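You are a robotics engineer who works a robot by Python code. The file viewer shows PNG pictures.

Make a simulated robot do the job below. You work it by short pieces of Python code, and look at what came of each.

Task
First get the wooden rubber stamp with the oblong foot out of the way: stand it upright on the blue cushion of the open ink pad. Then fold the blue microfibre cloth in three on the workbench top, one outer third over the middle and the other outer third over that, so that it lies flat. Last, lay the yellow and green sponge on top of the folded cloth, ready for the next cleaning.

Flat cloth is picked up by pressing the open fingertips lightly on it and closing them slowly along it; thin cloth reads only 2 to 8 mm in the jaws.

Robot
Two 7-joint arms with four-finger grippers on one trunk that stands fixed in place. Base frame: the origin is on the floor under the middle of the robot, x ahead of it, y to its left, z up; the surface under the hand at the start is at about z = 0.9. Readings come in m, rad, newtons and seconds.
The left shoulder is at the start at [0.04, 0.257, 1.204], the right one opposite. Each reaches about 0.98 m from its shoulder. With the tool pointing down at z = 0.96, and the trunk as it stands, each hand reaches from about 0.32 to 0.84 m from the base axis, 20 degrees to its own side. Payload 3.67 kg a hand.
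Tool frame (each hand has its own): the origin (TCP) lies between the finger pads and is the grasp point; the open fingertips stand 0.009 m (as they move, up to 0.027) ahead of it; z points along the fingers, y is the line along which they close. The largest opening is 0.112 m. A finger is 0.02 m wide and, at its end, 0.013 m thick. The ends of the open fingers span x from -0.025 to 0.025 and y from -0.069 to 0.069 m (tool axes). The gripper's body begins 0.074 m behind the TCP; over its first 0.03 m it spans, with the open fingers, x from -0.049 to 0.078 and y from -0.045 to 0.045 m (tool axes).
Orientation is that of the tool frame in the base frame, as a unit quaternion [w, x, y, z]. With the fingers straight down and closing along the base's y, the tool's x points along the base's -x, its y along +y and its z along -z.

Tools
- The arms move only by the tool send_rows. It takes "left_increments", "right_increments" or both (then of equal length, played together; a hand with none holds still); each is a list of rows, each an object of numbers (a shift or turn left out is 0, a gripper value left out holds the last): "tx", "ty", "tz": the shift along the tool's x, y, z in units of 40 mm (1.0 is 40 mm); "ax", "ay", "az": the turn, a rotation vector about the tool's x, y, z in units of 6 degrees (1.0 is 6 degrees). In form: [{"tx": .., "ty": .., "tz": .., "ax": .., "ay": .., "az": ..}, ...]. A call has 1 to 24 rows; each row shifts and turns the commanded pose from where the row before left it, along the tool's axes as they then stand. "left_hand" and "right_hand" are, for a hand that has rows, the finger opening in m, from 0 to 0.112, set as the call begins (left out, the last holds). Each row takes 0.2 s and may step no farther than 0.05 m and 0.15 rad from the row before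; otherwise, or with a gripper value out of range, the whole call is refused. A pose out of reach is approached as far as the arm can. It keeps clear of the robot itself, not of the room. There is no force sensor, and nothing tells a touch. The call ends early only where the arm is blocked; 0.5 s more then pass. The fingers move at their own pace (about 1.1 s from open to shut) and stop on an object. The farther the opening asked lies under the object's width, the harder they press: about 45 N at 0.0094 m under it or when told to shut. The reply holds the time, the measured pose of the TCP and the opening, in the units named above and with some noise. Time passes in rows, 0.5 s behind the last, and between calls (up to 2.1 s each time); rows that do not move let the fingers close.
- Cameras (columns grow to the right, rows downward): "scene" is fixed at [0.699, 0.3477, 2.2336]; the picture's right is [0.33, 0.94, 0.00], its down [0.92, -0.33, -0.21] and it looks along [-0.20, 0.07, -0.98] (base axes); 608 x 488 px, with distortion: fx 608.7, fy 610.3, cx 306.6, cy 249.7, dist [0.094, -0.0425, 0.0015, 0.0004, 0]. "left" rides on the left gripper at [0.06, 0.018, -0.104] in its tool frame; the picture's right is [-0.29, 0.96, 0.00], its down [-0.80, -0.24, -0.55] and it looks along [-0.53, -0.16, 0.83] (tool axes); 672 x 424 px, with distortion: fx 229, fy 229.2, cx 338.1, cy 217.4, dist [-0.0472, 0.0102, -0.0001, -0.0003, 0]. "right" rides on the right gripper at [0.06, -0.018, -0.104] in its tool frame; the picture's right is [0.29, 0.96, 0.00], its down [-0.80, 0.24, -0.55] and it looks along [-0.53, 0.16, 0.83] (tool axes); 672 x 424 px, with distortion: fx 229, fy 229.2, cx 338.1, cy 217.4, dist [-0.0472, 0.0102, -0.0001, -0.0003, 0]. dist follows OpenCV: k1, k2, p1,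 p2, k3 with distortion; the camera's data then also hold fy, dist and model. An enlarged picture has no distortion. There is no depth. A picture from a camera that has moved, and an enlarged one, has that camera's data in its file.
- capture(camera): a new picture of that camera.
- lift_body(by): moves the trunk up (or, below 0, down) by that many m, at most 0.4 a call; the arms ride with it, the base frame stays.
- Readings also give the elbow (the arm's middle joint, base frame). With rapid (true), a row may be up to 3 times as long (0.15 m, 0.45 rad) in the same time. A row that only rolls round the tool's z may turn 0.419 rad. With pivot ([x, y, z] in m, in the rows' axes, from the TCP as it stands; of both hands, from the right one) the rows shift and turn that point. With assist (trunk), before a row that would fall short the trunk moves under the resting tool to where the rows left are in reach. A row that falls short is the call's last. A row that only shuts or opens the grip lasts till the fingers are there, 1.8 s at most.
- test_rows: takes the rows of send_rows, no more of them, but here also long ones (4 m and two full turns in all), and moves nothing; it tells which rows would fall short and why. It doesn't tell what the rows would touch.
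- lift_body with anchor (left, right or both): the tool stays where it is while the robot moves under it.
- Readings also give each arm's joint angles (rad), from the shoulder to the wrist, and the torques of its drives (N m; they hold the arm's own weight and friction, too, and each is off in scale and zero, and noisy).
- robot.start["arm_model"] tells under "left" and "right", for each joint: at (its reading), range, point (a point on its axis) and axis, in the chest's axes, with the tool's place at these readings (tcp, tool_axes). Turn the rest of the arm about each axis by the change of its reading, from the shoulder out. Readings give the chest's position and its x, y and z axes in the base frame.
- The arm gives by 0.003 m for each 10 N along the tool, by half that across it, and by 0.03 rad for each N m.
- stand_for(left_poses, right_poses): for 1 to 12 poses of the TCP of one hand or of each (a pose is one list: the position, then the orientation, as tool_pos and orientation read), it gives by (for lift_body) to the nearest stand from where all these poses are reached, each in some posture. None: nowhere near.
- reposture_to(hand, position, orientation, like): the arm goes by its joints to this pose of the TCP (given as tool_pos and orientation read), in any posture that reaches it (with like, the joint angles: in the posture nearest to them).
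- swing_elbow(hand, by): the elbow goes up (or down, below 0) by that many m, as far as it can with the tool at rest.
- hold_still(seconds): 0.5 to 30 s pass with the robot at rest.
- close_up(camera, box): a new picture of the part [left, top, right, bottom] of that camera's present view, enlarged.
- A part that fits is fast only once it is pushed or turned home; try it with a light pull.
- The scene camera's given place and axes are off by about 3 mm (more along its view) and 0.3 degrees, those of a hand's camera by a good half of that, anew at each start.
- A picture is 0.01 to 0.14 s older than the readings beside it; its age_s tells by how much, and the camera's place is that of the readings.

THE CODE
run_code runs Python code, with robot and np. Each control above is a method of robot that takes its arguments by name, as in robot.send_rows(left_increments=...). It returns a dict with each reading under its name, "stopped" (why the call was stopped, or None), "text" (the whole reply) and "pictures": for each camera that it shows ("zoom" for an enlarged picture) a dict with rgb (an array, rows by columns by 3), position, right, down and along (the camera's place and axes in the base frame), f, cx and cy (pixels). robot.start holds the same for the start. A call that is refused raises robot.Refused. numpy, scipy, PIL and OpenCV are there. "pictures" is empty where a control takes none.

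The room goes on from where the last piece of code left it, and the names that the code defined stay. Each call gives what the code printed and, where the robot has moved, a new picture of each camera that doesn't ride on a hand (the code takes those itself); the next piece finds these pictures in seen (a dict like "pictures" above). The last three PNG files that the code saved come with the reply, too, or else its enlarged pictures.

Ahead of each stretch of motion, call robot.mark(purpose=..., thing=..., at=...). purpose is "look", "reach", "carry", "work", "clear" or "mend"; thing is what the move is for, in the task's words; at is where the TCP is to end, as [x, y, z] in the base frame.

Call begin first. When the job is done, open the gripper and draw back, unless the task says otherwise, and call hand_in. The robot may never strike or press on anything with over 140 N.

Request:
begin()

```text
The code runs in /workdir/runs/start0.
time: 0.0
left_tool_pos: [0.4257, 0.4416, 1.174]
left_orientation: [0.0, -0.001, 1.0, 0.0]
left_grip_width: 0.1121
left_joint angles: [0.127, 1.878, 0.204, 1.99, 1.988, -1.737, 0.468]
left_joint torques: [12.52, 23.62, 9.33, -5.6, -0.02, 0.0, 0.02]
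left_elbow: [0.0579, 0.5903, 1.321]
right_tool_pos: [0.4992, 0.0894, 1.1575]
right_orientation: [-0.001, 0.0, 1.0, 0.0]
right_grip_width: 0.112
right_joint angles: [1.724, 0.159, -1.319, 1.489, -1.44, 1.854, -1.773]
right_joint torques: [19.12, 0.9, 16.64, -1.27, -0.05, -0.06, 0.13]
right_elbow: [0.3867, -0.2808, 1.2637]
trunk travel left (down, up): [-0.325, 0.189]
chest position: [0.0043, 0.0026, 1.2029]
chest axes: [[1.0, -0.0002, -0.004], [0.0002, 1.0, -0.0022], [0.004, 0.0022, 1.0]]
at 0 s; pictures: scene
```

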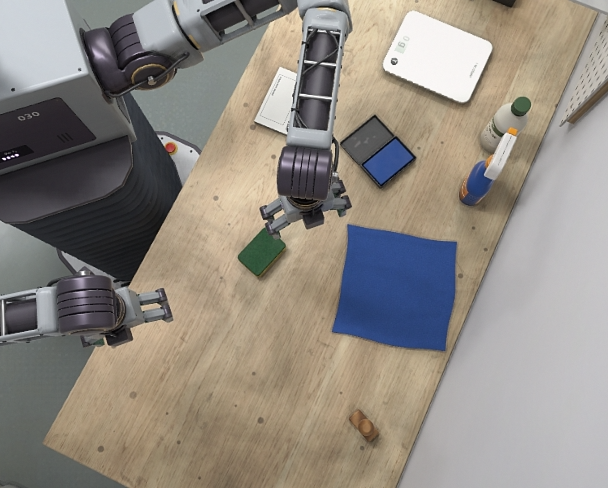

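```python
import json
print(robot.start.keys())
for k,v in robot.start.items():
    if k not in ('pictures',): print(k, v)
p=robot.start['pictures']['scene']
print({k:v for k,v in p.items() if k!='rgb'})
from PIL import Image
r=robot.close_up(camera='scene', box=[320,380,420,470])
print(r['text'])
print({k:v for k,v in r['pictures']['zoom'].items() if k!='rgb'}, r['pictures']['zoom']['rgb'].shape)
z_stamp=r['pictures']['zoom']
z_pad=robot.close_up(camera='scene', box=[325,100,435,200])['pictures']['zoom']
z_cloth=robot.close_up(camera='scene', box=[310,205,480,365])['pictures']['zoom']
```

```text
dict_keys(['stopped', 'text', 'time', 'left_tool_pos', 'left_orientation', 'left_grip_width', 'left_joint angles', 'left_joint torques', 'left_elbow', 'right_tool_pos', 'right_orientation', 'right_grip_width', 'right_joint angles', 'right_joint torques', 'right_elbow', 'trunk travel left (down, up)', 'chest position', 'chest axes', 'pictures', 'arm_model'])
stopped None
text time: 0.0
left_tool_pos: [0.4257, 0.4416, 1.174]
left_orientation: [0.0, -0.001, 1.0, 0.0]
left_grip_width: 0.1121
left_joint angles: [0.127, 1.878, 0.204, 1.99, 1.988, -1.737, 0.468]
left_joint torques: [12.52, 23.62, 9.33, -5.6, -0.02, 0.0, 0.02]
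left_elbow: [0.0579, 0.5903, 1.321]
right_tool_pos: [0.4992, 0.0894, 1.1575]
right_orientation: [-0.001, 0.0, 1.0, 0.0]
right_grip_width: 0.112
right_joint angles: [1.724, 0.159, -1.319, 1.489, -1.44, 1.854, -1.773]
right_joint torques: [19.12, 0.9, 16.64, -1.27, -0.05, -0.06, 0.13]
right_elbow: [0.3867, -0.2808, 1.2637]
trunk travel left (down, up): [-0.325, 0.189]
chest position: [0.0043, 0.0026, 1.2029]
chest axes: [[1.0, -0.0002, -0.004], [0.0002, 1.0, -0.0022], [0.004, 0.0022, 1.0]]
time 0.0
left_tool_pos [0.4257, 0.4416, 1.174]
left_orientation [0.0, -0.001, 1.0, 0.0]
left_grip_width 0.1121
left_joint angles [0.127, 1.878, 0.204, 1.99, 1.988, -1.737, 0.468]
left_joint torques [12.52, 23.62, 9.33, -5.6, -0.02, 0.0, 0.02]
left_elbow [0.0579, 0.5903, 1.321]
right_tool_pos [0.4992, 0.0894, 1.1575]
right_orientation [-0.001, 0.0, 1.0, 0.0]
right_grip_width 0.112
right_joint angles [1.724, 0.159, -1.319, 1.489, -1.44, 1.854, -1.773]
right_joint torques [19.12, 0.9, 16.64, -1.27, -0.05, -0.06, 0.13]
right_elbow [0.3867, -0.2808, 1.2637]
trunk travel left (down, up) [-0.325, 0.189]
chest position [0.0043, 0.0026, 1.2029]
chest axes [[1.0, -0.0002, -0.004], [0.0002, 1.0, -0.0022], [0.004, 0.0022, 1.0]]
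arm_model {'left': {'at': [0.12671, 1.87797, 0.20508, 1.98985, 1.98845, -1.7359, 0.46688], 'range': [[-1.15192, 2.96706], [-0.40143, 2.56563], [-2.56563, 2.56563], [0.03491, 2.51327], [-2.86234, 2.86234], [-2.00713, 2.00713], [-3.00197, 3.00197]], 'point': [[0.0352, 0.1784, 0.0015], [0.0352, 0.2539, 0.0016], [0.031, 0.3543, 0.0335], [0.0519, 0.5866, 0.1181], [0.1756, 0.5571, 0.1529], [0.4146, 0.4364, 0.1988], [0.415, 0.4366, 0.1438]], 'axis': [[0.0, -1.0, -0.0022], [0.9915, -0.0003, 0.1303], [0.0394, -0.9525, -0.3019], [0.3234, 0.2981, -0.8981], [-0.8797, 0.4445, -0.1692], [-0.4499, -0.893, -0.0068], [-0.0075, -0.0039, 1.0]], 'slides': [False, False, False, False, False, False, False], 'tcp': [0.4163, 0.4372, -0.0227], 'tool_axes': [[-1.0, -0.0002, -0.0075], [-0.0002, 1.0, 0.0039], [0.0075, 0.0039, -1.0]]}, 'right': {'at': [1.72386, 0.1583, -1.31895, 1.48894, -1.4399, 1.85371, -1.77308], 'range': [[-1.15192, 2.96706], [-0.40143, 2.56563], [-2.56563, 2.56563], [0.03491, 2.51327], [-2.86234, 2.86234], [-2.00713, 2.00713], [-3.00197, 3.00197]], 'point': [[0.0352, -0.1837, 0.0007], [0.0352, -0.2592, 0.0005], [0.138, -0.2759, 0.0167], [0.3816, -0.2838, 0.0635], [0.4372, -0.1713, 0.104], [0.4891, 0.084, 0.1811], [0.4895, 0.0842, 0.1261]], 'axis': [[0.0, -1.0, -0.0022], [0.1564, 0.0022, -0.9877], [0.9754, -0.1579, 0.1541], [-0.1902, -0.2481, 0.9499], [0.1911, 0.9397, 0.2837], [-0.9796, 0.2011, -0.0062], [0.007, 0.0034, -1.0]], 'slides': [False, False, False, False, False, False, False], 'tcp': [0.4906, 0.0848, -0.0404], 'tool_axes': [[-1.0, 0.0002, -0.007], [0.0002, 1.0, 0.0034], [0.007, 0.0034, -1.0]]}}
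{'position': array([0.699 , 0.3477, 2.2336]), 'right': array([0.3333, 0.9428, 0.    ]), 'down': array([ 0.9223, -0.326 , -0.2074]), 'along': array([-0.1955,  0.0691, -0.9783]), 'f': 608.7, 'cx': 306.6, 'cy': 249.7, 'fy': 610.3, 'dist': array([ 0.094 , -0.0425,  0.0015,  0.0004,  0.    ]), 'model': 'radial', 'age_s': 0.094}
5.52 times; it has an f, cx and cy of its own
{'position': array([0.699 , 0.3477, 2.2336]), 'right': array([0.3333, 0.9428, 0.    ]), 'down': array([ 0.9223, -0.326 , -0.2074]), 'along': array([-0.1955,  0.0691, -0.9783]), 'f': 3359.7, 'cx': -42.9, 'cy': -711.1, 'age_s': 0.094} (486, 608, 3)
at 0 s; pictures: 002_zoom.png, 003_zoom.png, 004_zoom.png
```

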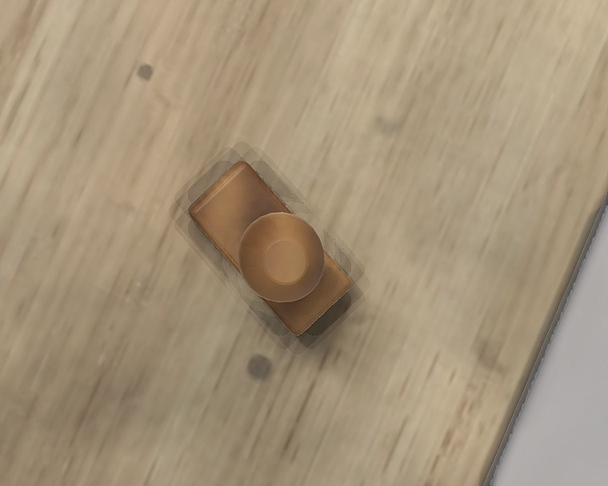

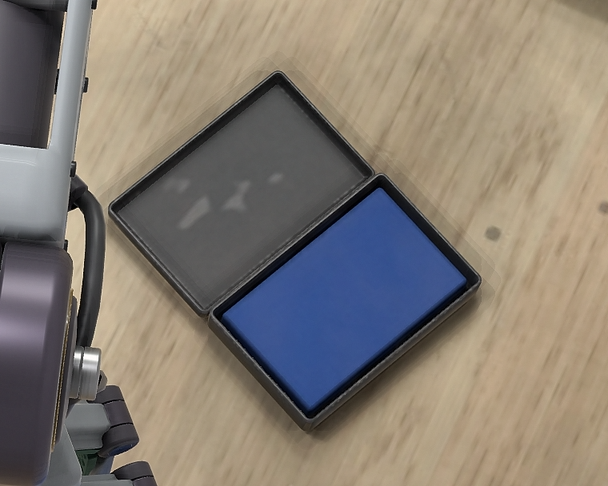

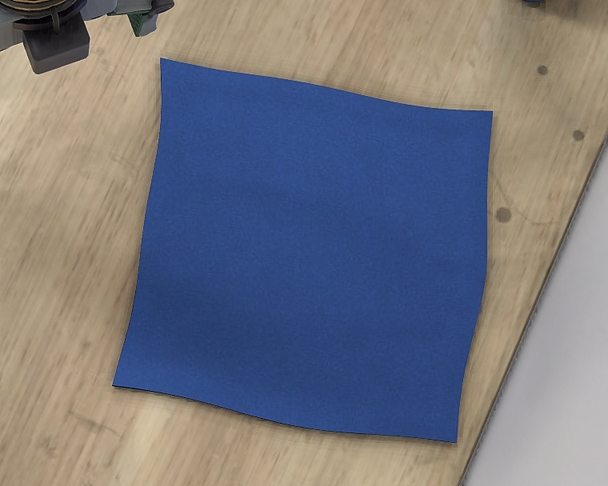

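```python
import cv2
from scipy.spatial.transform import Rotation as Rot
np.set_printoptions(precision=4, suppress=True)
def ray(p,u,v):
    if 'dist' in p and p['dist'] is not None:
        K=np.array([[p['f'],0,p['cx']],[0,p.get('fy',p['f']),p['cy']],[0,0,1.]])
        xy=cv2.undistortPointsIter(np.array([[[u,v]]],float),K,np.array(p['dist'],float),None,None,(cv2.TERM_CRITERIA_COUNT|cv2.TERM_CRITERIA_EPS,100,1e-9))[0,0]
    else:
        xy=np.array([(u-p['cx'])/p['f'],(v-p['cy'])/p.get('fy',p['f'])])
    d=np.array(p['along'])+xy[0]*np.array(p['right'])+xy[1]*np.array(p['down'])
    return np.array(p['position'],float),d/np.linalg.norm(d)
def onz(p,u,v,z):
    o,d=ray(p,u,v); return o+d*(z-o[2])/d[2]
def proj(p,X):
    X=np.atleast_2d(np.array(X,float))-np.array(p['position'])
    c=np.stack([X@p['right'],X@p['down'],X@p['along']],1)
    K=np.array([[p['f'],0,p['cx']],[0,p.get('fy',p['f']),p['cy']],[0,0,1.]])
    d=np.array(p['dist'],float) if 'dist' in p else np.zeros(5)
    return cv2.projectPoints(c,np.zeros(3),np.zeros(3),K,d)[0][:,0]
def tri(obs):
    A=np.zeros((3,3));b=np.zeros(3);R=[]
    for p,u,v in obs:
        o,d=ray(p,u,v);M=np.eye(3)-np.outer(d,d);A+=M;b+=M@o;R.append((o,M))
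    X=np.linalg.solve(A,b)
    return X,[float(np.linalg.norm(M@(X-o))) for o,M in R]
def save(p,name,scale=1):
    im=Image.fromarray(p['rgb'] if isinstance(p,dict) else p)
    if scale!=1: im=im.resize((int(im.width*scale),int(im.height*scale)),Image.LANCZOS)
    im.save(name)
S0=robot.start['pictures']['scene']
L0=robot.capture(camera='left')['pictures']['left']
R0=robot.capture(camera='right')['pictures']['right']
save(S0,'s0.png',2);save(L0,'l0.png',2);save(R0,'r0.png',2)
for uv in [(161,58),(492,112),(456,442),(112,386)]: print('cloth',onz(z_cloth,*uv,0.9))
for uv in [(380,187),(466,281),(311,412),(222,316)]: print('pad',onz(z_pad,*uv,0.912))
for uv in [(245,161),(351,284),(299,335),(189,212)]: print('stamp',onz(z_stamp,*uv,0.92))
print(onz(z_stamp,281,260,0.97))
print('sponge',onz(S0,261,253,0.93))
```

```text
cloth [0.4077 0.5489 0.9   ]
cloth [0.5271 0.7639 0.9   ]
cloth [0.7403 0.6486 0.9   ]
cloth [0.6221 0.4325 0.9   ]
pad [0.2573 0.7206 0.912 ]
pad [0.3144 0.7417 0.912 ]
pad [0.3501 0.6504 0.912 ]
pad [0.2924 0.628  0.912 ]
stamp [0.7912 0.4308 0.92  ]
stamp [0.8465 0.4527 0.92  ]
stamp [0.8572 0.4277 0.92  ]
stamp [0.8017 0.4043 0.92  ]
[0.8246 0.4277 0.97  ]
sponge [0.4122 0.3434 0.93  ]
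at 0 s; pictures: s0.png, l0.png, r0.png
```

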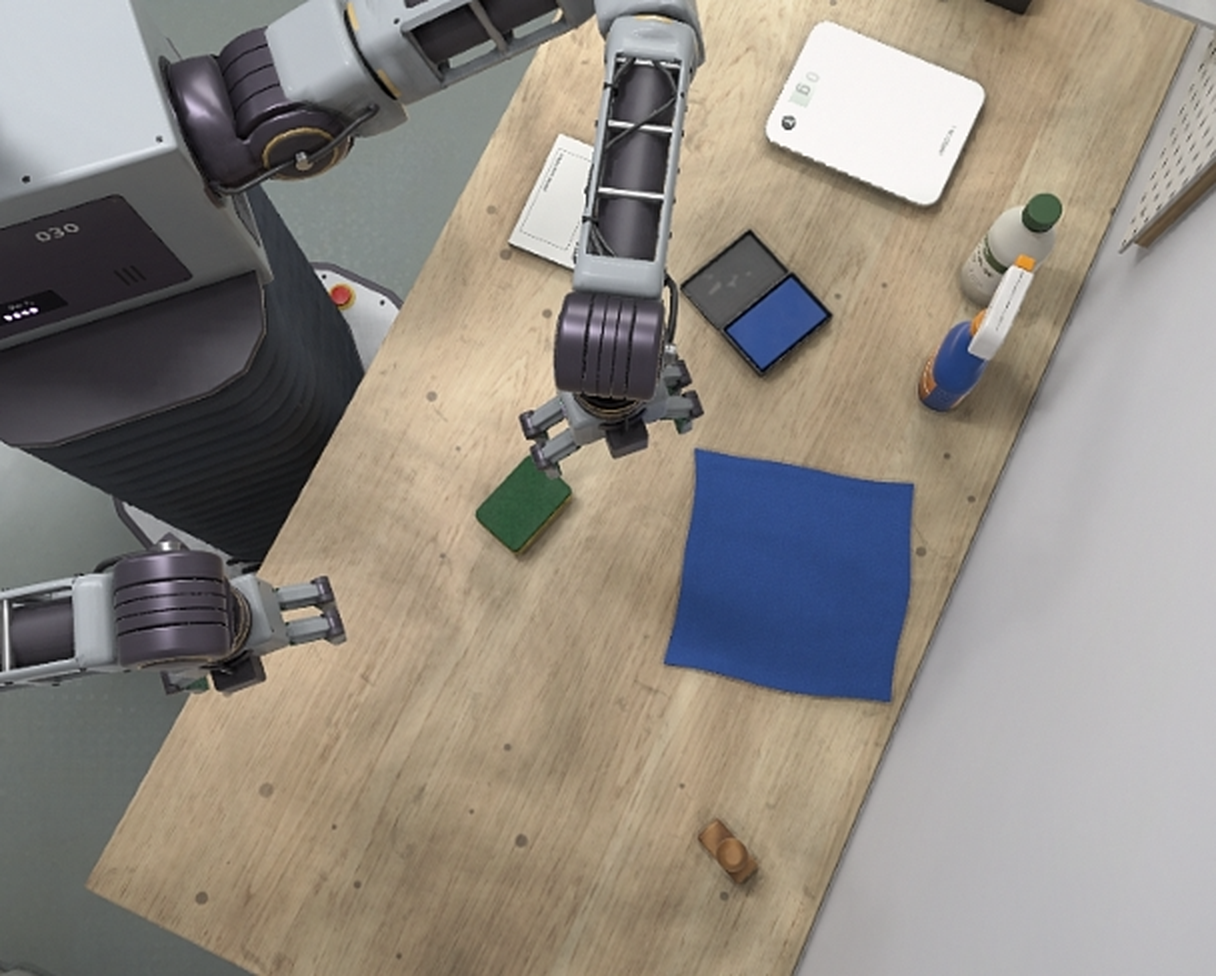

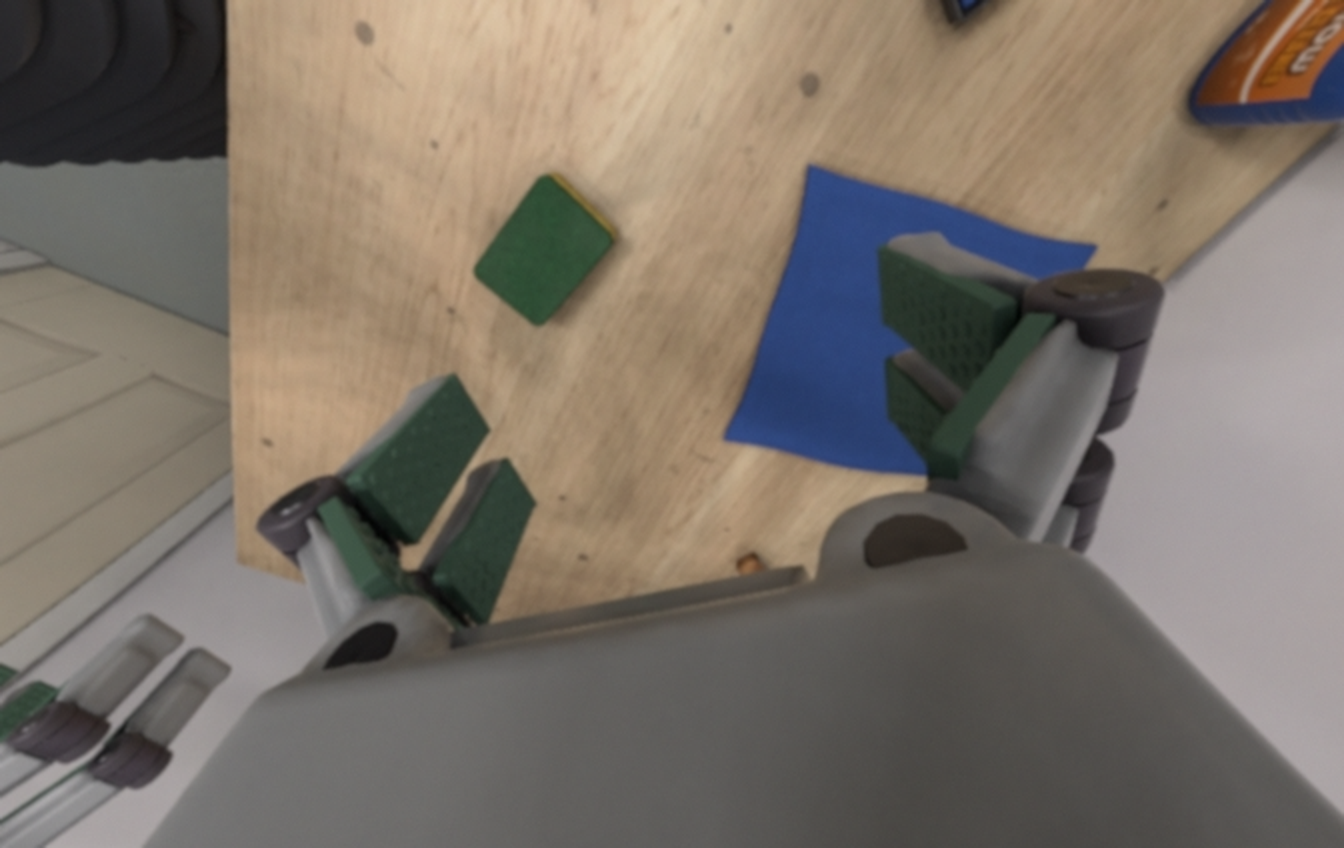

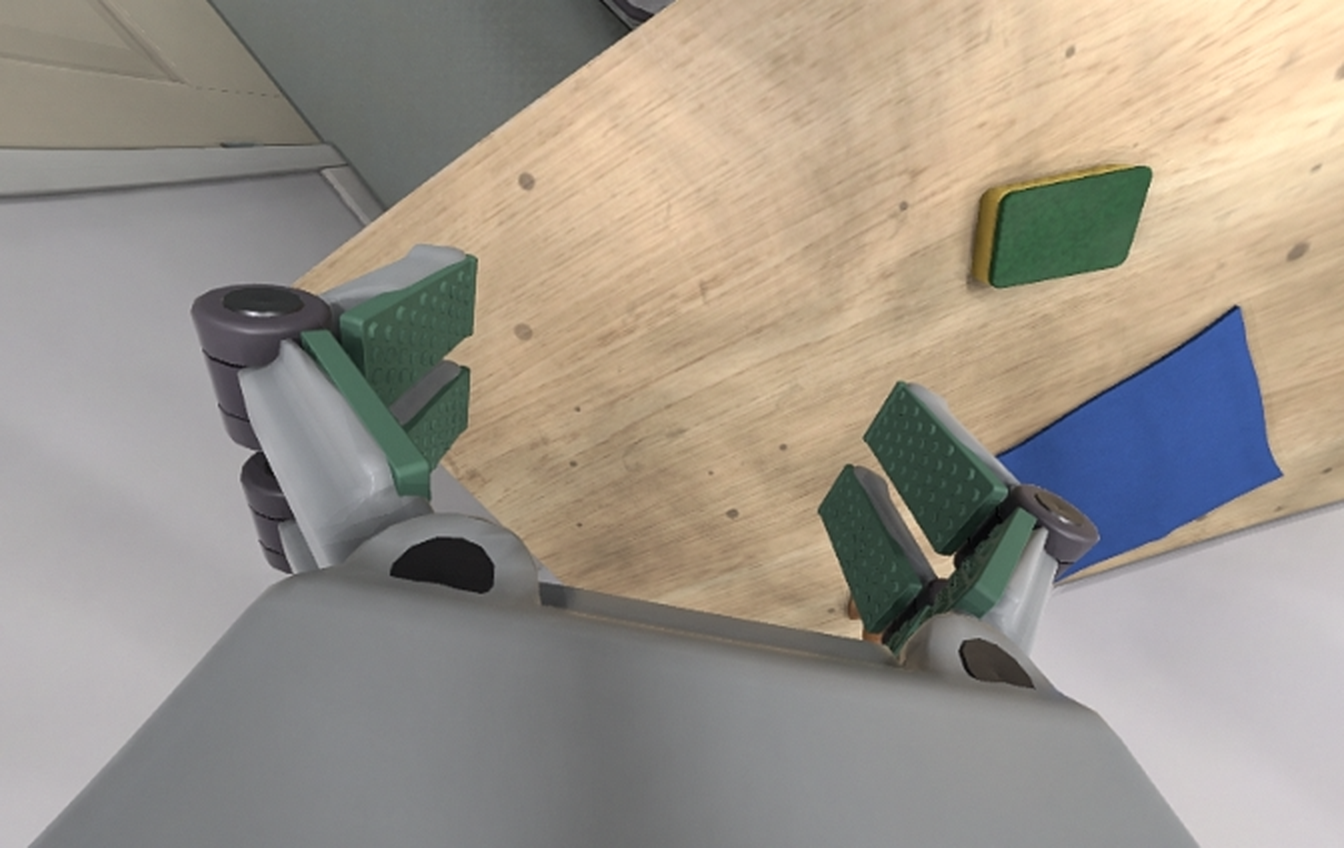

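```python
def zoom(cam,box):
    return robot.close_up(camera=cam,box=[int(b) for b in box])['pictures']['zoom']
zl1=zoom('left',[220,20,460,170])
zr1=zoom('right',[430,50,672,200])
zs1=zoom('scene',[220,140,380,290])
```

```text
at 0 s; pictures: 007_zoom.png, 008_zoom.png, 009_zoom.png
```

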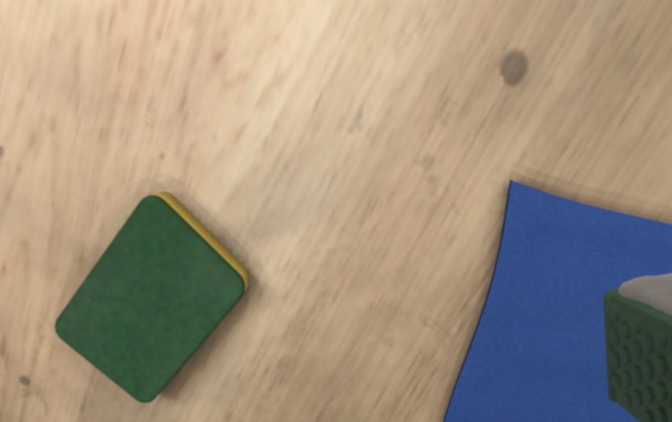

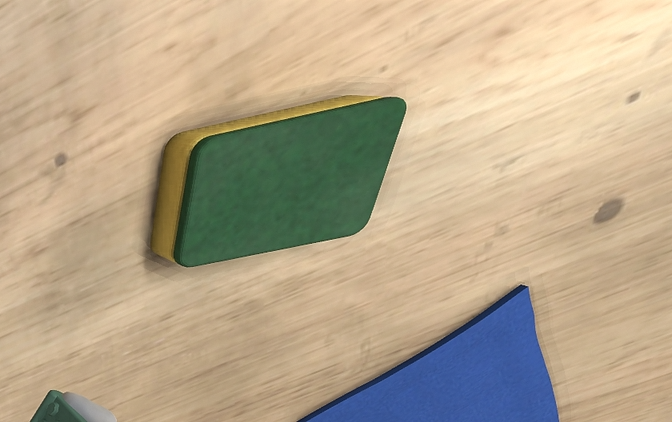

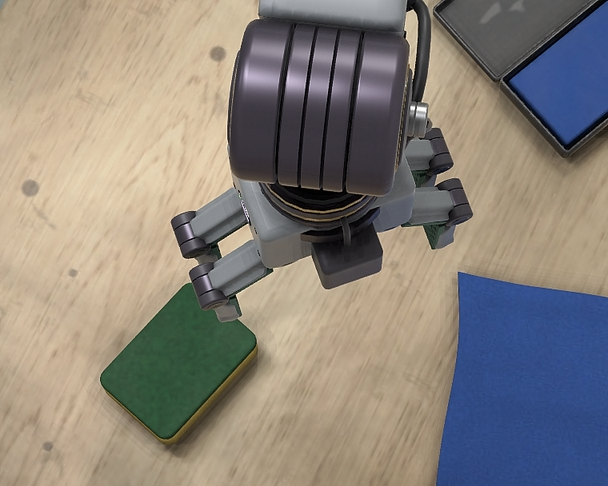

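```python
print('cornerA',tri([(zl1,511,181),(zr1,527,286),(zs1,458,272)]))
print('cornerA LR',tri([(zl1,511,181),(zr1,527,286)]))
print('knot',tri([(zl1,513,67),(zr1,608,211)]))
print('knot2',tri([(zl1,24,380),(zr1,60.5,159),(zs1,47,446)]))
print('knot2 LR',tri([(zl1,24,380),(zr1,60.5,159)]))
print('cornerB',tri([(L0,1096/2-.25,246/2-.25),(R0,1282/2-.25,475/2-.25),(z_cloth,492,112)]))
print('cornerD',tri([(L0,725/2-.25,438/2-.25),(z_cloth,112,386)]))
print('sponge corners',tri([(zl1,57,326),(zr1,197,141),(zs1,101,379)]),tri([(zl1,146,401),(zr1,182,264),(zs1,167,438)]),tri([(zl1,243,288),(zr1,363,231),(zs1,256,339)]),tri([(zl1,152,197),(zr1,404,100)]))
for uv in [(1193,28),(1030,400),(895,715),(797,972)]: print('back edge',onz(S0,uv[0]/2,uv[1]/2,0.9))
for uv in [(86,887),(260,565),(520,70)]: print('front edge',onz(S0,uv[0]/2,uv[1]/2,0.9))
print('spray base',onz(S0,944/2,385/2,0.9),'top',onz(S0,1000/2,310/2,1.13))
print('bottle base',onz(S0,988/2,280/2,0.9))
zb=zoom('scene',[440,80,570,220])
zl2=zoom('left',[340,255,410,305])
zr2=zoom('right',[400,280,470,335])
```

```text
cornerA (array([0.4096, 0.5467, 0.908 ]), [0.0012147736420148971, 0.0014787496810259658, 0.0006399879450133285])
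cornerA LR (array([0.4098, 0.5463, 0.9082]), [0.0013057592324094147, 0.0013057592324095882])
knot (array([0.3635, 0.5545, 0.9039]), [0.0016668485780583792, 0.0016668485780584757])
knot2 (array([0.4297, 0.2421, 0.9012]), [0.001249784209191939, 0.0019017553752321166, 0.0007465885035829722])
knot2 LR (array([0.43  , 0.2419, 0.9009]), [0.0015530633037048112, 0.0015530633037046816])
cornerB (array([0.5284, 0.7608, 0.907 ]), [0.0028197659905622456, 0.0026720303074861426, 0.0009536083940443544])
cornerD (array([0.6222, 0.4329, 0.9013]), [0.0005141976611323922, 0.0005141976611325378])
sponge corners (array([0.4036, 0.2918, 0.9267]), [0.0010495120047959283, 0.0016799447909823548, 0.0010759392653781337]) (array([0.4568, 0.3212, 0.931 ]), [0.001630755210255257, 0.001818858058178975, 0.0004969036757907851]) (array([0.4142, 0.3991, 0.9349]), [0.001197431179964854, 0.0020029682165586126, 0.0009152759983968251]) (array([0.3621, 0.3709, 0.9322]), [0.0007109793627379275, 0.000710979362737988])
back edge [0.1239 1.2791 0.9   ]
back edge [0.4811 0.9229 0.9   ]
back edge [0.7548 0.648  0.9   ]
back edge [0.958  0.4549 0.9   ]
front edge [ 0.6341 -0.2037  0.9   ]
front edge [0.3722 0.0515 0.9   ]
front edge [-0.099   0.5114  0.9   ]
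spray base [0.4327 0.8397 0.9   ] top [0.4279 0.8323 1.13  ]
bottle base [0.3332 0.9346 0.9   ]
at 0 s; pictures: 010_zoom.png, 011_zoom.png, 012_zoom.png
```

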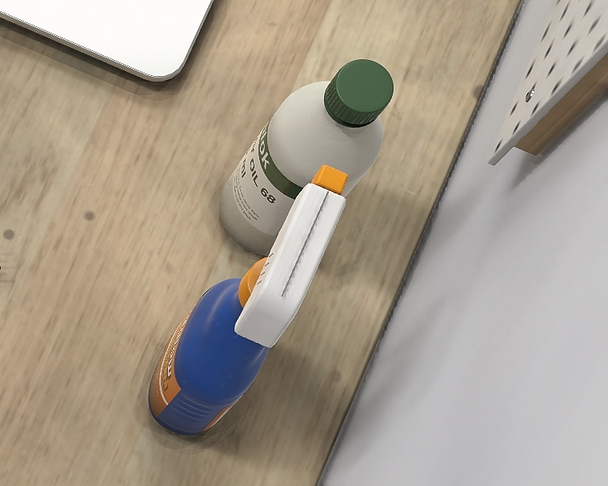

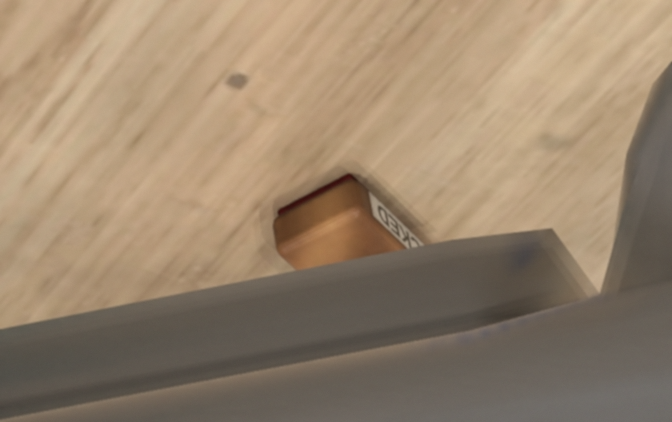

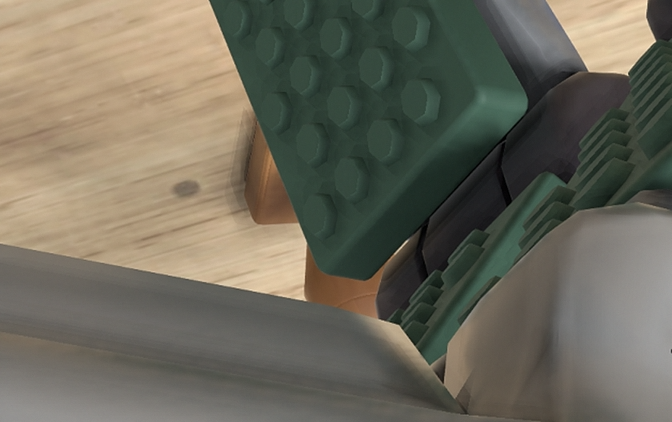

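```python
from scipy.spatial.transform import Slerp
from scipy.interpolate import PchipInterpolator, CubicSpline
def q2R(q): return Rot.from_quat([q[1],q[2],q[3],q[0]])
def R2q(R):
    x,y,z,w=R.as_quat(); return [float(w),float(x),float(y),float(z)]
RD=Rot.from_matrix(np.array([[-1,0,0],[0,1,0],[0,0,-1.]]))
def ori(az,pitch=0,lean=0):
    # az: heading of -tool x; pitch>0: fingers point outward along heading; lean>0: fingers point toward +tool y side
    return Rot.from_euler('z',az,degrees=True)*Rot.from_euler('y',-pitch,degrees=True)*Rot.from_euler('x',lean,degrees=True)*RD
cmd={'p':np.array(robot.start['left_tool_pos']),'R':q2R(robot.start['left_orientation'])}
def rows_from(poses,p0=None,R0=None):
    p=cmd['p'] if p0 is None else p0; R=cmd['R'] if R0 is None else R0
    rows=[]
    for pn,Rn in poses:
        t=R.inv().apply(np.array(pn)-p)/0.04
        a=(R.inv()*Rn).as_rotvec()/np.radians(6)
        rows.append(dict(tx=float(t[0]),ty=float(t[1]),tz=float(t[2]),ax=float(a[0]),ay=float(a[1]),az=float(a[2])))
        p,R=np.array(pn),Rn
    return rows
def path(wps,n=None,vmax=0.04,wmax=0.12,ease=True,start=None):
    P=[cmd['p'] if start is None else start[0]]+[np.array(w[0],float) for w in wps]; Rs=[cmd['R'] if start is None else start[1]]+[w[1] for w in wps]
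    d=[max(np.linalg.norm(P[i+1]-P[i])/vmax,(Rs[i].inv()*Rs[i+1]).magnitude()/wmax,1e-3) for i in range(len(wps))]
    s=np.r_[0,np.cumsum(d)]
    f=PchipInterpolator(s,np.array(P)) if len(wps)>1 else (lambda t:P[0]+(P[1]-P[0])*t/s[-1])
    sl=Slerp(s,Rot.concatenate(Rs))
    if n is None: n=int(np.ceil(s[-1]))+(2 if ease else 0)
    w=np.ones(n)
    if ease and n>=4: w[0]=w[-1]=0.35; w[1]=w[-2]=0.75
    t=np.minimum(np.cumsum(w)/w.sum()*s[-1],s[-1])
    return [(np.array(f(x)),sl(x)) for x in t]
last={}
def show(r):
    p=np.array(r['left_tool_pos']);R=q2R(r['left_orientation'])
    print('t',r['time'],'stopped',r['stopped'],'pos',p,'err mm',np.round((p-cmd['p'])*1000,1),'rot err deg',np.round(np.degrees((R*cmd['R'].inv()).as_rotvec()),2),'w',r['left_grip_width'])
    print('   q',r['left_joint angles'],'tau',r['left_joint torques'],'elbow',r['left_elbow'],'chest z',r['chest position'][2])
def go(poses,hand=None,**kw):
    rows=rows_from(poses)
    if hand is not None: kw['left_hand']=float(hand)
    r=robot.send_rows(left_increments=rows,**kw)
    cmd['p'],cmd['R']=np.array(poses[-1][0]),poses[-1][1]
    last['r']=r; show(r)
    if r['stopped']: print(r['text'])
    return r
def test(poses):
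    r=robot.test_rows(left_increments=rows_from(poses)); print(r['text']); return r
def cap(cam='left'): return robot.capture(camera=cam)['pictures'][cam]
ZT=0.902
knob=np.array([0.8244,0.4283,0.96])
Rg=ori(21.7,25)
print(Rg.as_matrix())
pre=knob-0.10*Rg.apply([0,0,1])
padc=np.array([0.3036,0.685,0.975])
Rp=ori(111.4,25)
test([(pre,Rg),(knob,Rg),(knob+[-0.02,0,0.08],Rg),(padc+[0,0,0.06],Rp),(padc,Rp)])
test([(pre,ori(21.7,18)),(knob,ori(21.7,18)),(knob+[-0.02,0,0.08],ori(21.7,18)),(padc+[0,0,0.06],ori(111.4,18)),(padc,ori(111.4,18))])
```

```text
[[-0.8421 -0.3697  0.3927]
 [-0.3351  0.9291  0.1563]
 [-0.4226  0.     -0.9063]]
left hand would fall short: row 2, 3 (row 2: joint 1, 2 at its end (1 is at the shoulder); short by 0.048 m and 0.0 rad; another posture of the arm reaches the last pose; with assist the robot looks for a place from which the rows are in reach)
left hand would fall short: row 2, 3 (row 2: joint 1, 2 at its end (1 is at the shoulder); short by 0.086 m and 0.0 rad; another posture of the arm reaches the last pose; with assist the robot looks for a place from which the rows are in reach)
at 0 s; pictures: scene
```

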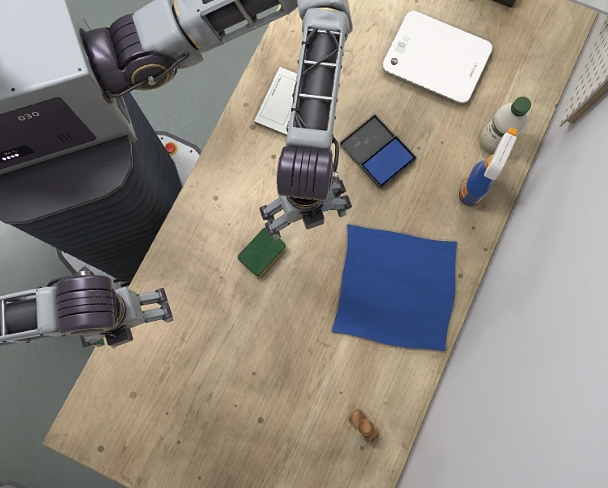

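```python
from scipy.optimize import least_squares
AM=robot.start['arm_model']['left']
Q0=np.array(AM['at']);RNG=np.array(AM['range']);PT=np.array(AM['point']);AX=np.array(AM['axis']);AX/=np.linalg.norm(AX,axis=1)[:,None]
TCP0=np.array(AM['tcp']);TA=Rot.from_matrix(np.array(AM['tool_axes']).T)
CH=np.array(robot.start['chest position']);CA=Rot.from_matrix(np.array(robot.start['chest axes']).T)
def fk(q,dz=0,full=False):
    R=np.eye(3);t=np.zeros(3);pts=[];axs=[]
    for i in range(7):
        pts.append(R@PT[i]+t);axs.append(R@AX[i])
        Ri=cv2.Rodrigues(AX[i]*(q[i]-Q0[i]))[0]
        t=t+R@(PT[i]-Ri@PT[i]);R=R@Ri
    C=CA.as_matrix()
    p=C@(R@TCP0+t)+CH+[0,0,dz];Rt=Rot.from_matrix(C@R@TA.as_matrix())
    if full: return p,Rt,np.array(pts)@C.T+CH+[0,0,dz],np.array(axs)@C.T
    return p,Rt
print(fk(Q0)[0],R2q(fk(Q0)[1]))
OFF=np.array(robot.start['left_tool_pos'])-fk(Q0)[0]
def ik(p,R,qs,dz=0,ez=None,wreg=0.003):
    qs=np.clip(qs,RNG[:,0]+0.021,RNG[:,1]-0.021)
    def f(q):
        pp,RR,pts,_=fk(q,dz,True)
        r=[*(pp+OFF-p),*(0.3*(RR*R.inv()).as_rotvec()),*(wreg*(q-qs))]
        if ez is not None: r.append(0.1*(pts[3][2]-ez))
        return r
    s=least_squares(f,qs,bounds=(RNG[:,0]+0.02,RNG[:,1]-0.02))
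    pp,RR,pts,_=fk(s.x,dz,True)
    return s.x,np.linalg.norm(pp+OFF-p),(RR*R.inv()).magnitude(),pts[3]
for ez in [1.15,1.2,1.25,1.3]:
    for seed in ([1.5,0.4,-1.3,1.0,1.5,-1.2,0.0],[1.5,0.4,-1.3,1.0,-1.5,1.2,-2.5]):
        q,e,er,el=ik(pre,Rg,np.array(seed),ez=ez);print(ez,q,round(e,4),round(er,3),el)
print(robot.stand_for(left_poses=[list(map(float,knob))+R2q(Rg),list(map(float,padc))+R2q(Rp)]))
```

```text
[0.4206 0.4397 1.1776] [0.0017500082014963946, -2.2372677886468937e-07, 0.9999981076656423, 0.0008497860783845209]
1.15 [ 1.3328  0.7271 -1.0101  1.1476  0.9568 -1.5122  0.6695] 0.0 0.0 [0.3165 0.4696 1.1543]
1.15 [ 1.3392  0.7302 -1.0228  1.1475 -2.1765  1.5076 -2.4692] 0.0 0.0 [0.3162 0.4703 1.1559]
1.2 [ 1.534   0.7856 -1.3733  1.1475  1.1851 -1.3898  0.7366] 0.0 0.0 [0.3105 0.4826 1.2002]
1.2 [ 1.5393  0.7863 -1.3828  1.1473 -1.951   1.3863 -2.4037] 0.0 0.0 [0.3104 0.4828 1.2013]
1.25 [ 1.7485  0.7876 -1.7415  1.1475  1.4031 -1.2609  0.7743] 0.0 0.0 [0.3069 0.483  1.2462]
1.25 [ 1.7524  0.7871 -1.7484  1.1474 -1.7345  1.2581 -2.3668] 0.0 0.0 [0.3068 0.4829 1.247 ]
1.3 [ 1.9518  0.7331 -2.1058  1.1475  1.6357 -1.1223  0.7821] 0.0 0.0 [0.3055 0.471  1.2925]
1.3 [ 1.954   0.7323 -2.1102  1.1475 -1.5032  1.1203 -2.3596] 0.0 0.0 [0.3054 0.4708 1.293 ]
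{'stopped': None, 'text': 'by: 0.0', 'by': 0.0, 'pictures': {}}
at 0 s; pictures: scene
```

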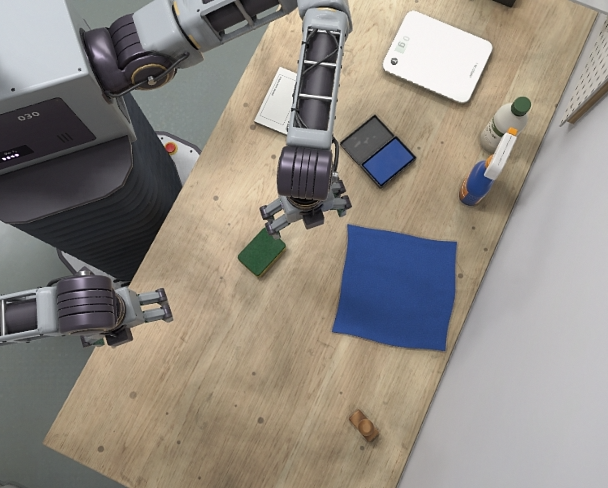

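```python
pre=knob-0.12*Rg.apply([0,0,1])
qt,e,er,el=ik(pre,Rg,np.array([1.5,0.4,-1.3,1.0,1.5,-1.2,0.0]),ez=1.21);print(qt,el)
for s in np.linspace(0,1,11):
    p,R,pts,_=fk(Q0+(qt-Q0)*s,0,True);print(round(s,1),p+OFF,'wall',round((1.405-p[0]-p[1])/1.414,3),'toolz',R.apply([0,0,1]),'elbow',pts[3])
# rows alone, with more tilt or a lower path
for pit in (30,35,40):
    Rr=ori(21.7,pit)
    test([(knob-0.12*Rr.apply([0,0,1]),Rr),(knob,Rr)])
```

```text
[ 1.5722  0.8041 -1.3945  1.1844  1.2073 -1.4146  0.7525] [0.3063 0.4875 1.2098]
0.0 [0.4257 0.4416 1.174 ] wall 0.385 toolz [ 0.0035  0.0017 -1.    ] elbow [0.0568 0.5894 1.3195]
0.1 [0.4477 0.4824 1.1579] wall 0.341 toolz [ 0.0768 -0.0745 -0.9943] elbow [0.0517 0.6006 1.2811]
0.2 [0.472  0.5124 1.1332] wall 0.302 toolz [ 0.1358 -0.1355 -0.9814] elbow [0.0574 0.6067 1.2431]
0.3 [0.5007 0.5293 1.1035] wall 0.27 toolz [ 0.1791 -0.1805 -0.9671] elbow [0.0734 0.6077 1.2085]
0.4 [0.5346 0.5325 1.073 ] wall 0.244 toolz [ 0.2079 -0.2077 -0.9558] elbow [0.0985 0.6036 1.1799]
0.5 [0.5729 0.5231 1.0461] wall 0.224 toolz [ 0.2261 -0.2141 -0.9503] elbow [0.1306 0.5946 1.1594]
0.6 [0.6142 0.5039 1.0264] wall 0.208 toolz [ 0.2397 -0.1963 -0.9508] elbow [0.1674 0.5808 1.1488]
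0.7 [0.6566 0.479  1.0168] wall 0.196 toolz [ 0.2562 -0.1508 -0.9548] elbow [0.2061 0.5627 1.1487]
0.8 [0.6986 0.4525 1.0193] wall 0.185 toolz [ 0.2836 -0.0758 -0.9559] elbow [0.2439 0.5408 1.1594]
0.9 [0.7392 0.4284 1.036 ] wall 0.173 toolz [ 0.3283  0.028  -0.9442] elbow [0.2781 0.5156 1.1802]
1.0 [0.7773 0.4096 1.0688] wall 0.159 toolz [ 0.3926  0.1562 -0.9064] elbow [0.3063 0.4875 1.2098]
left hand would fall short: row 2 (row 2: joint 1, 2 at its end (1 is at the shoulder); short by 0.027 m and 0.0 rad; another posture of the arm reaches the last pose; with assist the robot looks for a place from which the rows are in reach)
left hand would fall short: row 2 (row 2: joint 1, 2 at its end (1 is at the shoulder); short by 0.011 m and 0.0 rad; another posture of the arm reaches the last pose; with assist the robot looks for a place from which the rows are in reach)
every row is in reach
at 0 s; pictures: scene
```

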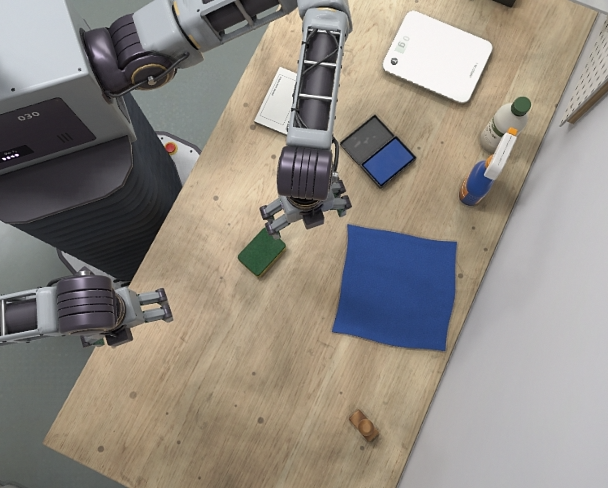

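```python
qt,e,er,el=ik(pre,Rg,np.array([1.5,0.4,-1.3,1.0,1.5,-1.2,0.0]),ez=1.24);print(qt,el)
print(min(fk(Q0+(qt-Q0)*s)[0][2]+OFF[2] for s in np.linspace(0,1,21)))
def mark(purpose,thing,at): robot.mark(purpose=purpose,thing=thing,at=[float(a) for a in at])
mark('reach','wooden rubber stamp',pre)
r=robot.reposture_to(hand='left',position=list(map(float,pre)),orientation=R2q(Rg),like=list(map(float,qt)))
cmd['p'],cmd['R']=pre.copy(),Rg
show(r);print(r['text'])
L1=cap();save(L1,'l1.png',2)
uv=proj(L1,[0.8244,0.4283,0.94])[0];print(uv)
zl3=zoom('left',[uv[0]-75,uv[1]-50,uv[0]+75,uv[1]+50]);save(zl3,'zl3.png',2)
```

```text
[ 1.7031  0.8102 -1.6129  1.1844  1.3334 -1.3378  0.7768] [0.3031 0.4888 1.2375]
1.0067451735869206
t 6.8 stopped None pos [0.7773 0.4102 1.0684] err mm [ 0.   0.7 -0.4] rot err deg [-0.27  0.02 -0.26] w 0.1121
   q [1.662, 0.817, -1.534, 1.194, 1.29, -1.368, 0.768] tau [30.45, -2.08, 9.9, -0.24, -0.38, 0.53, -0.01] elbow [0.3024, 0.4892, 1.2261] chest z 1.2005
time: 6.8
left_tool_pos: [0.7773, 0.4102, 1.0684]
left_orientation: [0.212, -0.182, 0.959, 0.038]
left_grip_width: 0.1121
left_joint angles: [1.662, 0.817, -1.534, 1.194, 1.29, -1.368, 0.768]
left_joint torques: [30.45, -2.08, 9.9, -0.24, -0.38, 0.53, -0.01]
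left_elbow: [0.3024, 0.4892, 1.2261]
right_tool_pos: [0.4988, 0.0897, 1.1576]
right_orientation: [-0.001, 0.0, 1.0, 0.0]
right_grip_width: 0.112
right_joint angles: [1.728, 0.155, -1.316, 1.489, -1.436, 1.859, -1.768]
right_joint torques: [19.14, 1.26, 16.89, -1.05, -0.04, -0.04, 0.18]
right_elbow: [0.3843, -0.2823, 1.2659]
trunk travel left (down, up): [-0.325, 0.189]
chest position: [0.0057, 0.0015, 1.2005]
chest axes: [[1.0, 0.0, -0.0054], [0.0, 1.0, -0.0018], [0.0054, 0.0018, 1.0]]
[334.0069 130.9166]
at 7 s; pictures: scene, l1.png, zl3.png
```

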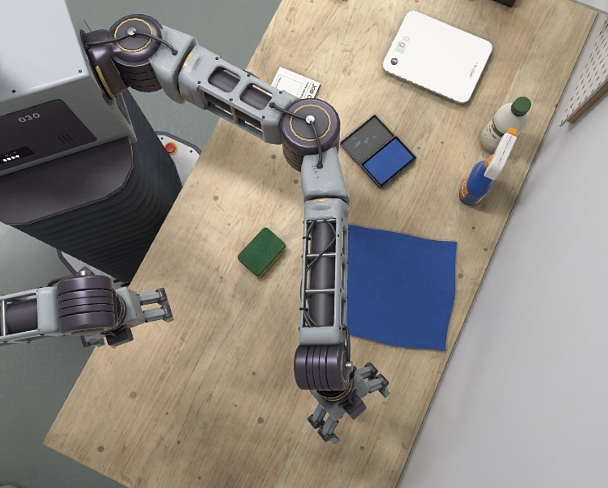

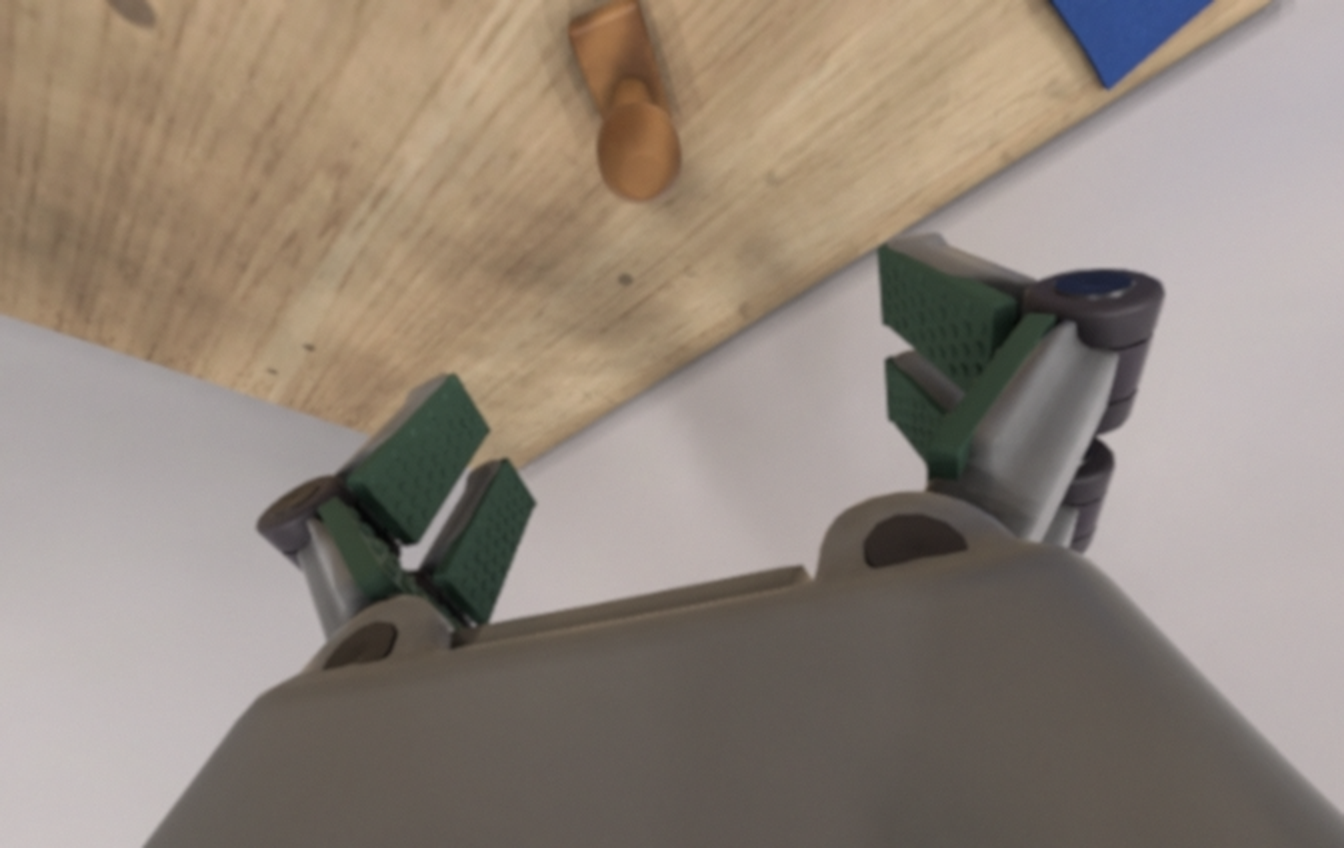

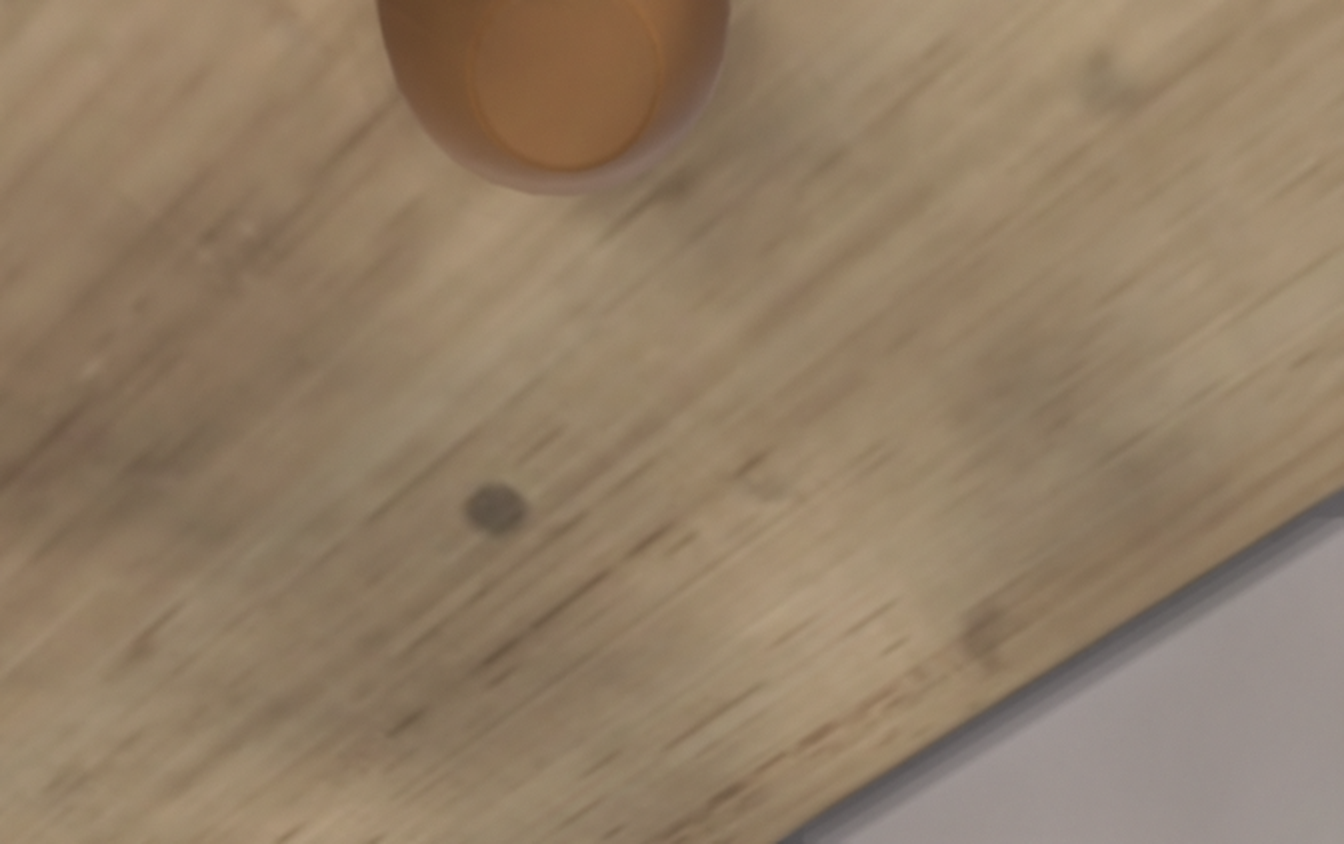

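```python
zs2=zoom('scene',[300,360,420,470]);save(zs2,'zs2.png',2)
zl4=zoom('left',[240,0,400,110]);save(zl4,'zl4.png',2)
print({k:v for k,v in L1.items() if k!='rgb'})
print('corner C',onz(L1,1109/2,87/2,0.905))
print('knot',onz(L1,625/2,279/2,0.902), 'scene knot',onz(z_stamp,259,367,0.902),onz(z_stamp,145,72,0.902))
print('knob',onz(L1,640/2,160/2,0.97))
```

```text
{'position': array([0.6783, 0.3926, 1.138 ]), 'right': array([-0.1087,  0.9869,  0.1188]), 'down': array([ 0.5428, -0.0411,  0.8389]), 'along': array([ 0.8328,  0.1557, -0.5312]), 'f': 229.0, 'cx': 338.1, 'cy': 217.4, 'fy': 229.2, 'dist': array([-0.0472,  0.0102, -0.0001, -0.0003,  0.    ]), 'model': 'radial', 'age_s': 0.039}
corner C [0.7409 0.6445 0.905 ]
knot [0.8655 0.4093 0.902 ] scene knot [0.8652 0.4104 0.902 ] [0.7484 0.4072 0.902 ]
knob [0.7599 0.4088 0.97  ]
at 7 s; pictures: zs2.png, zl4.png
```

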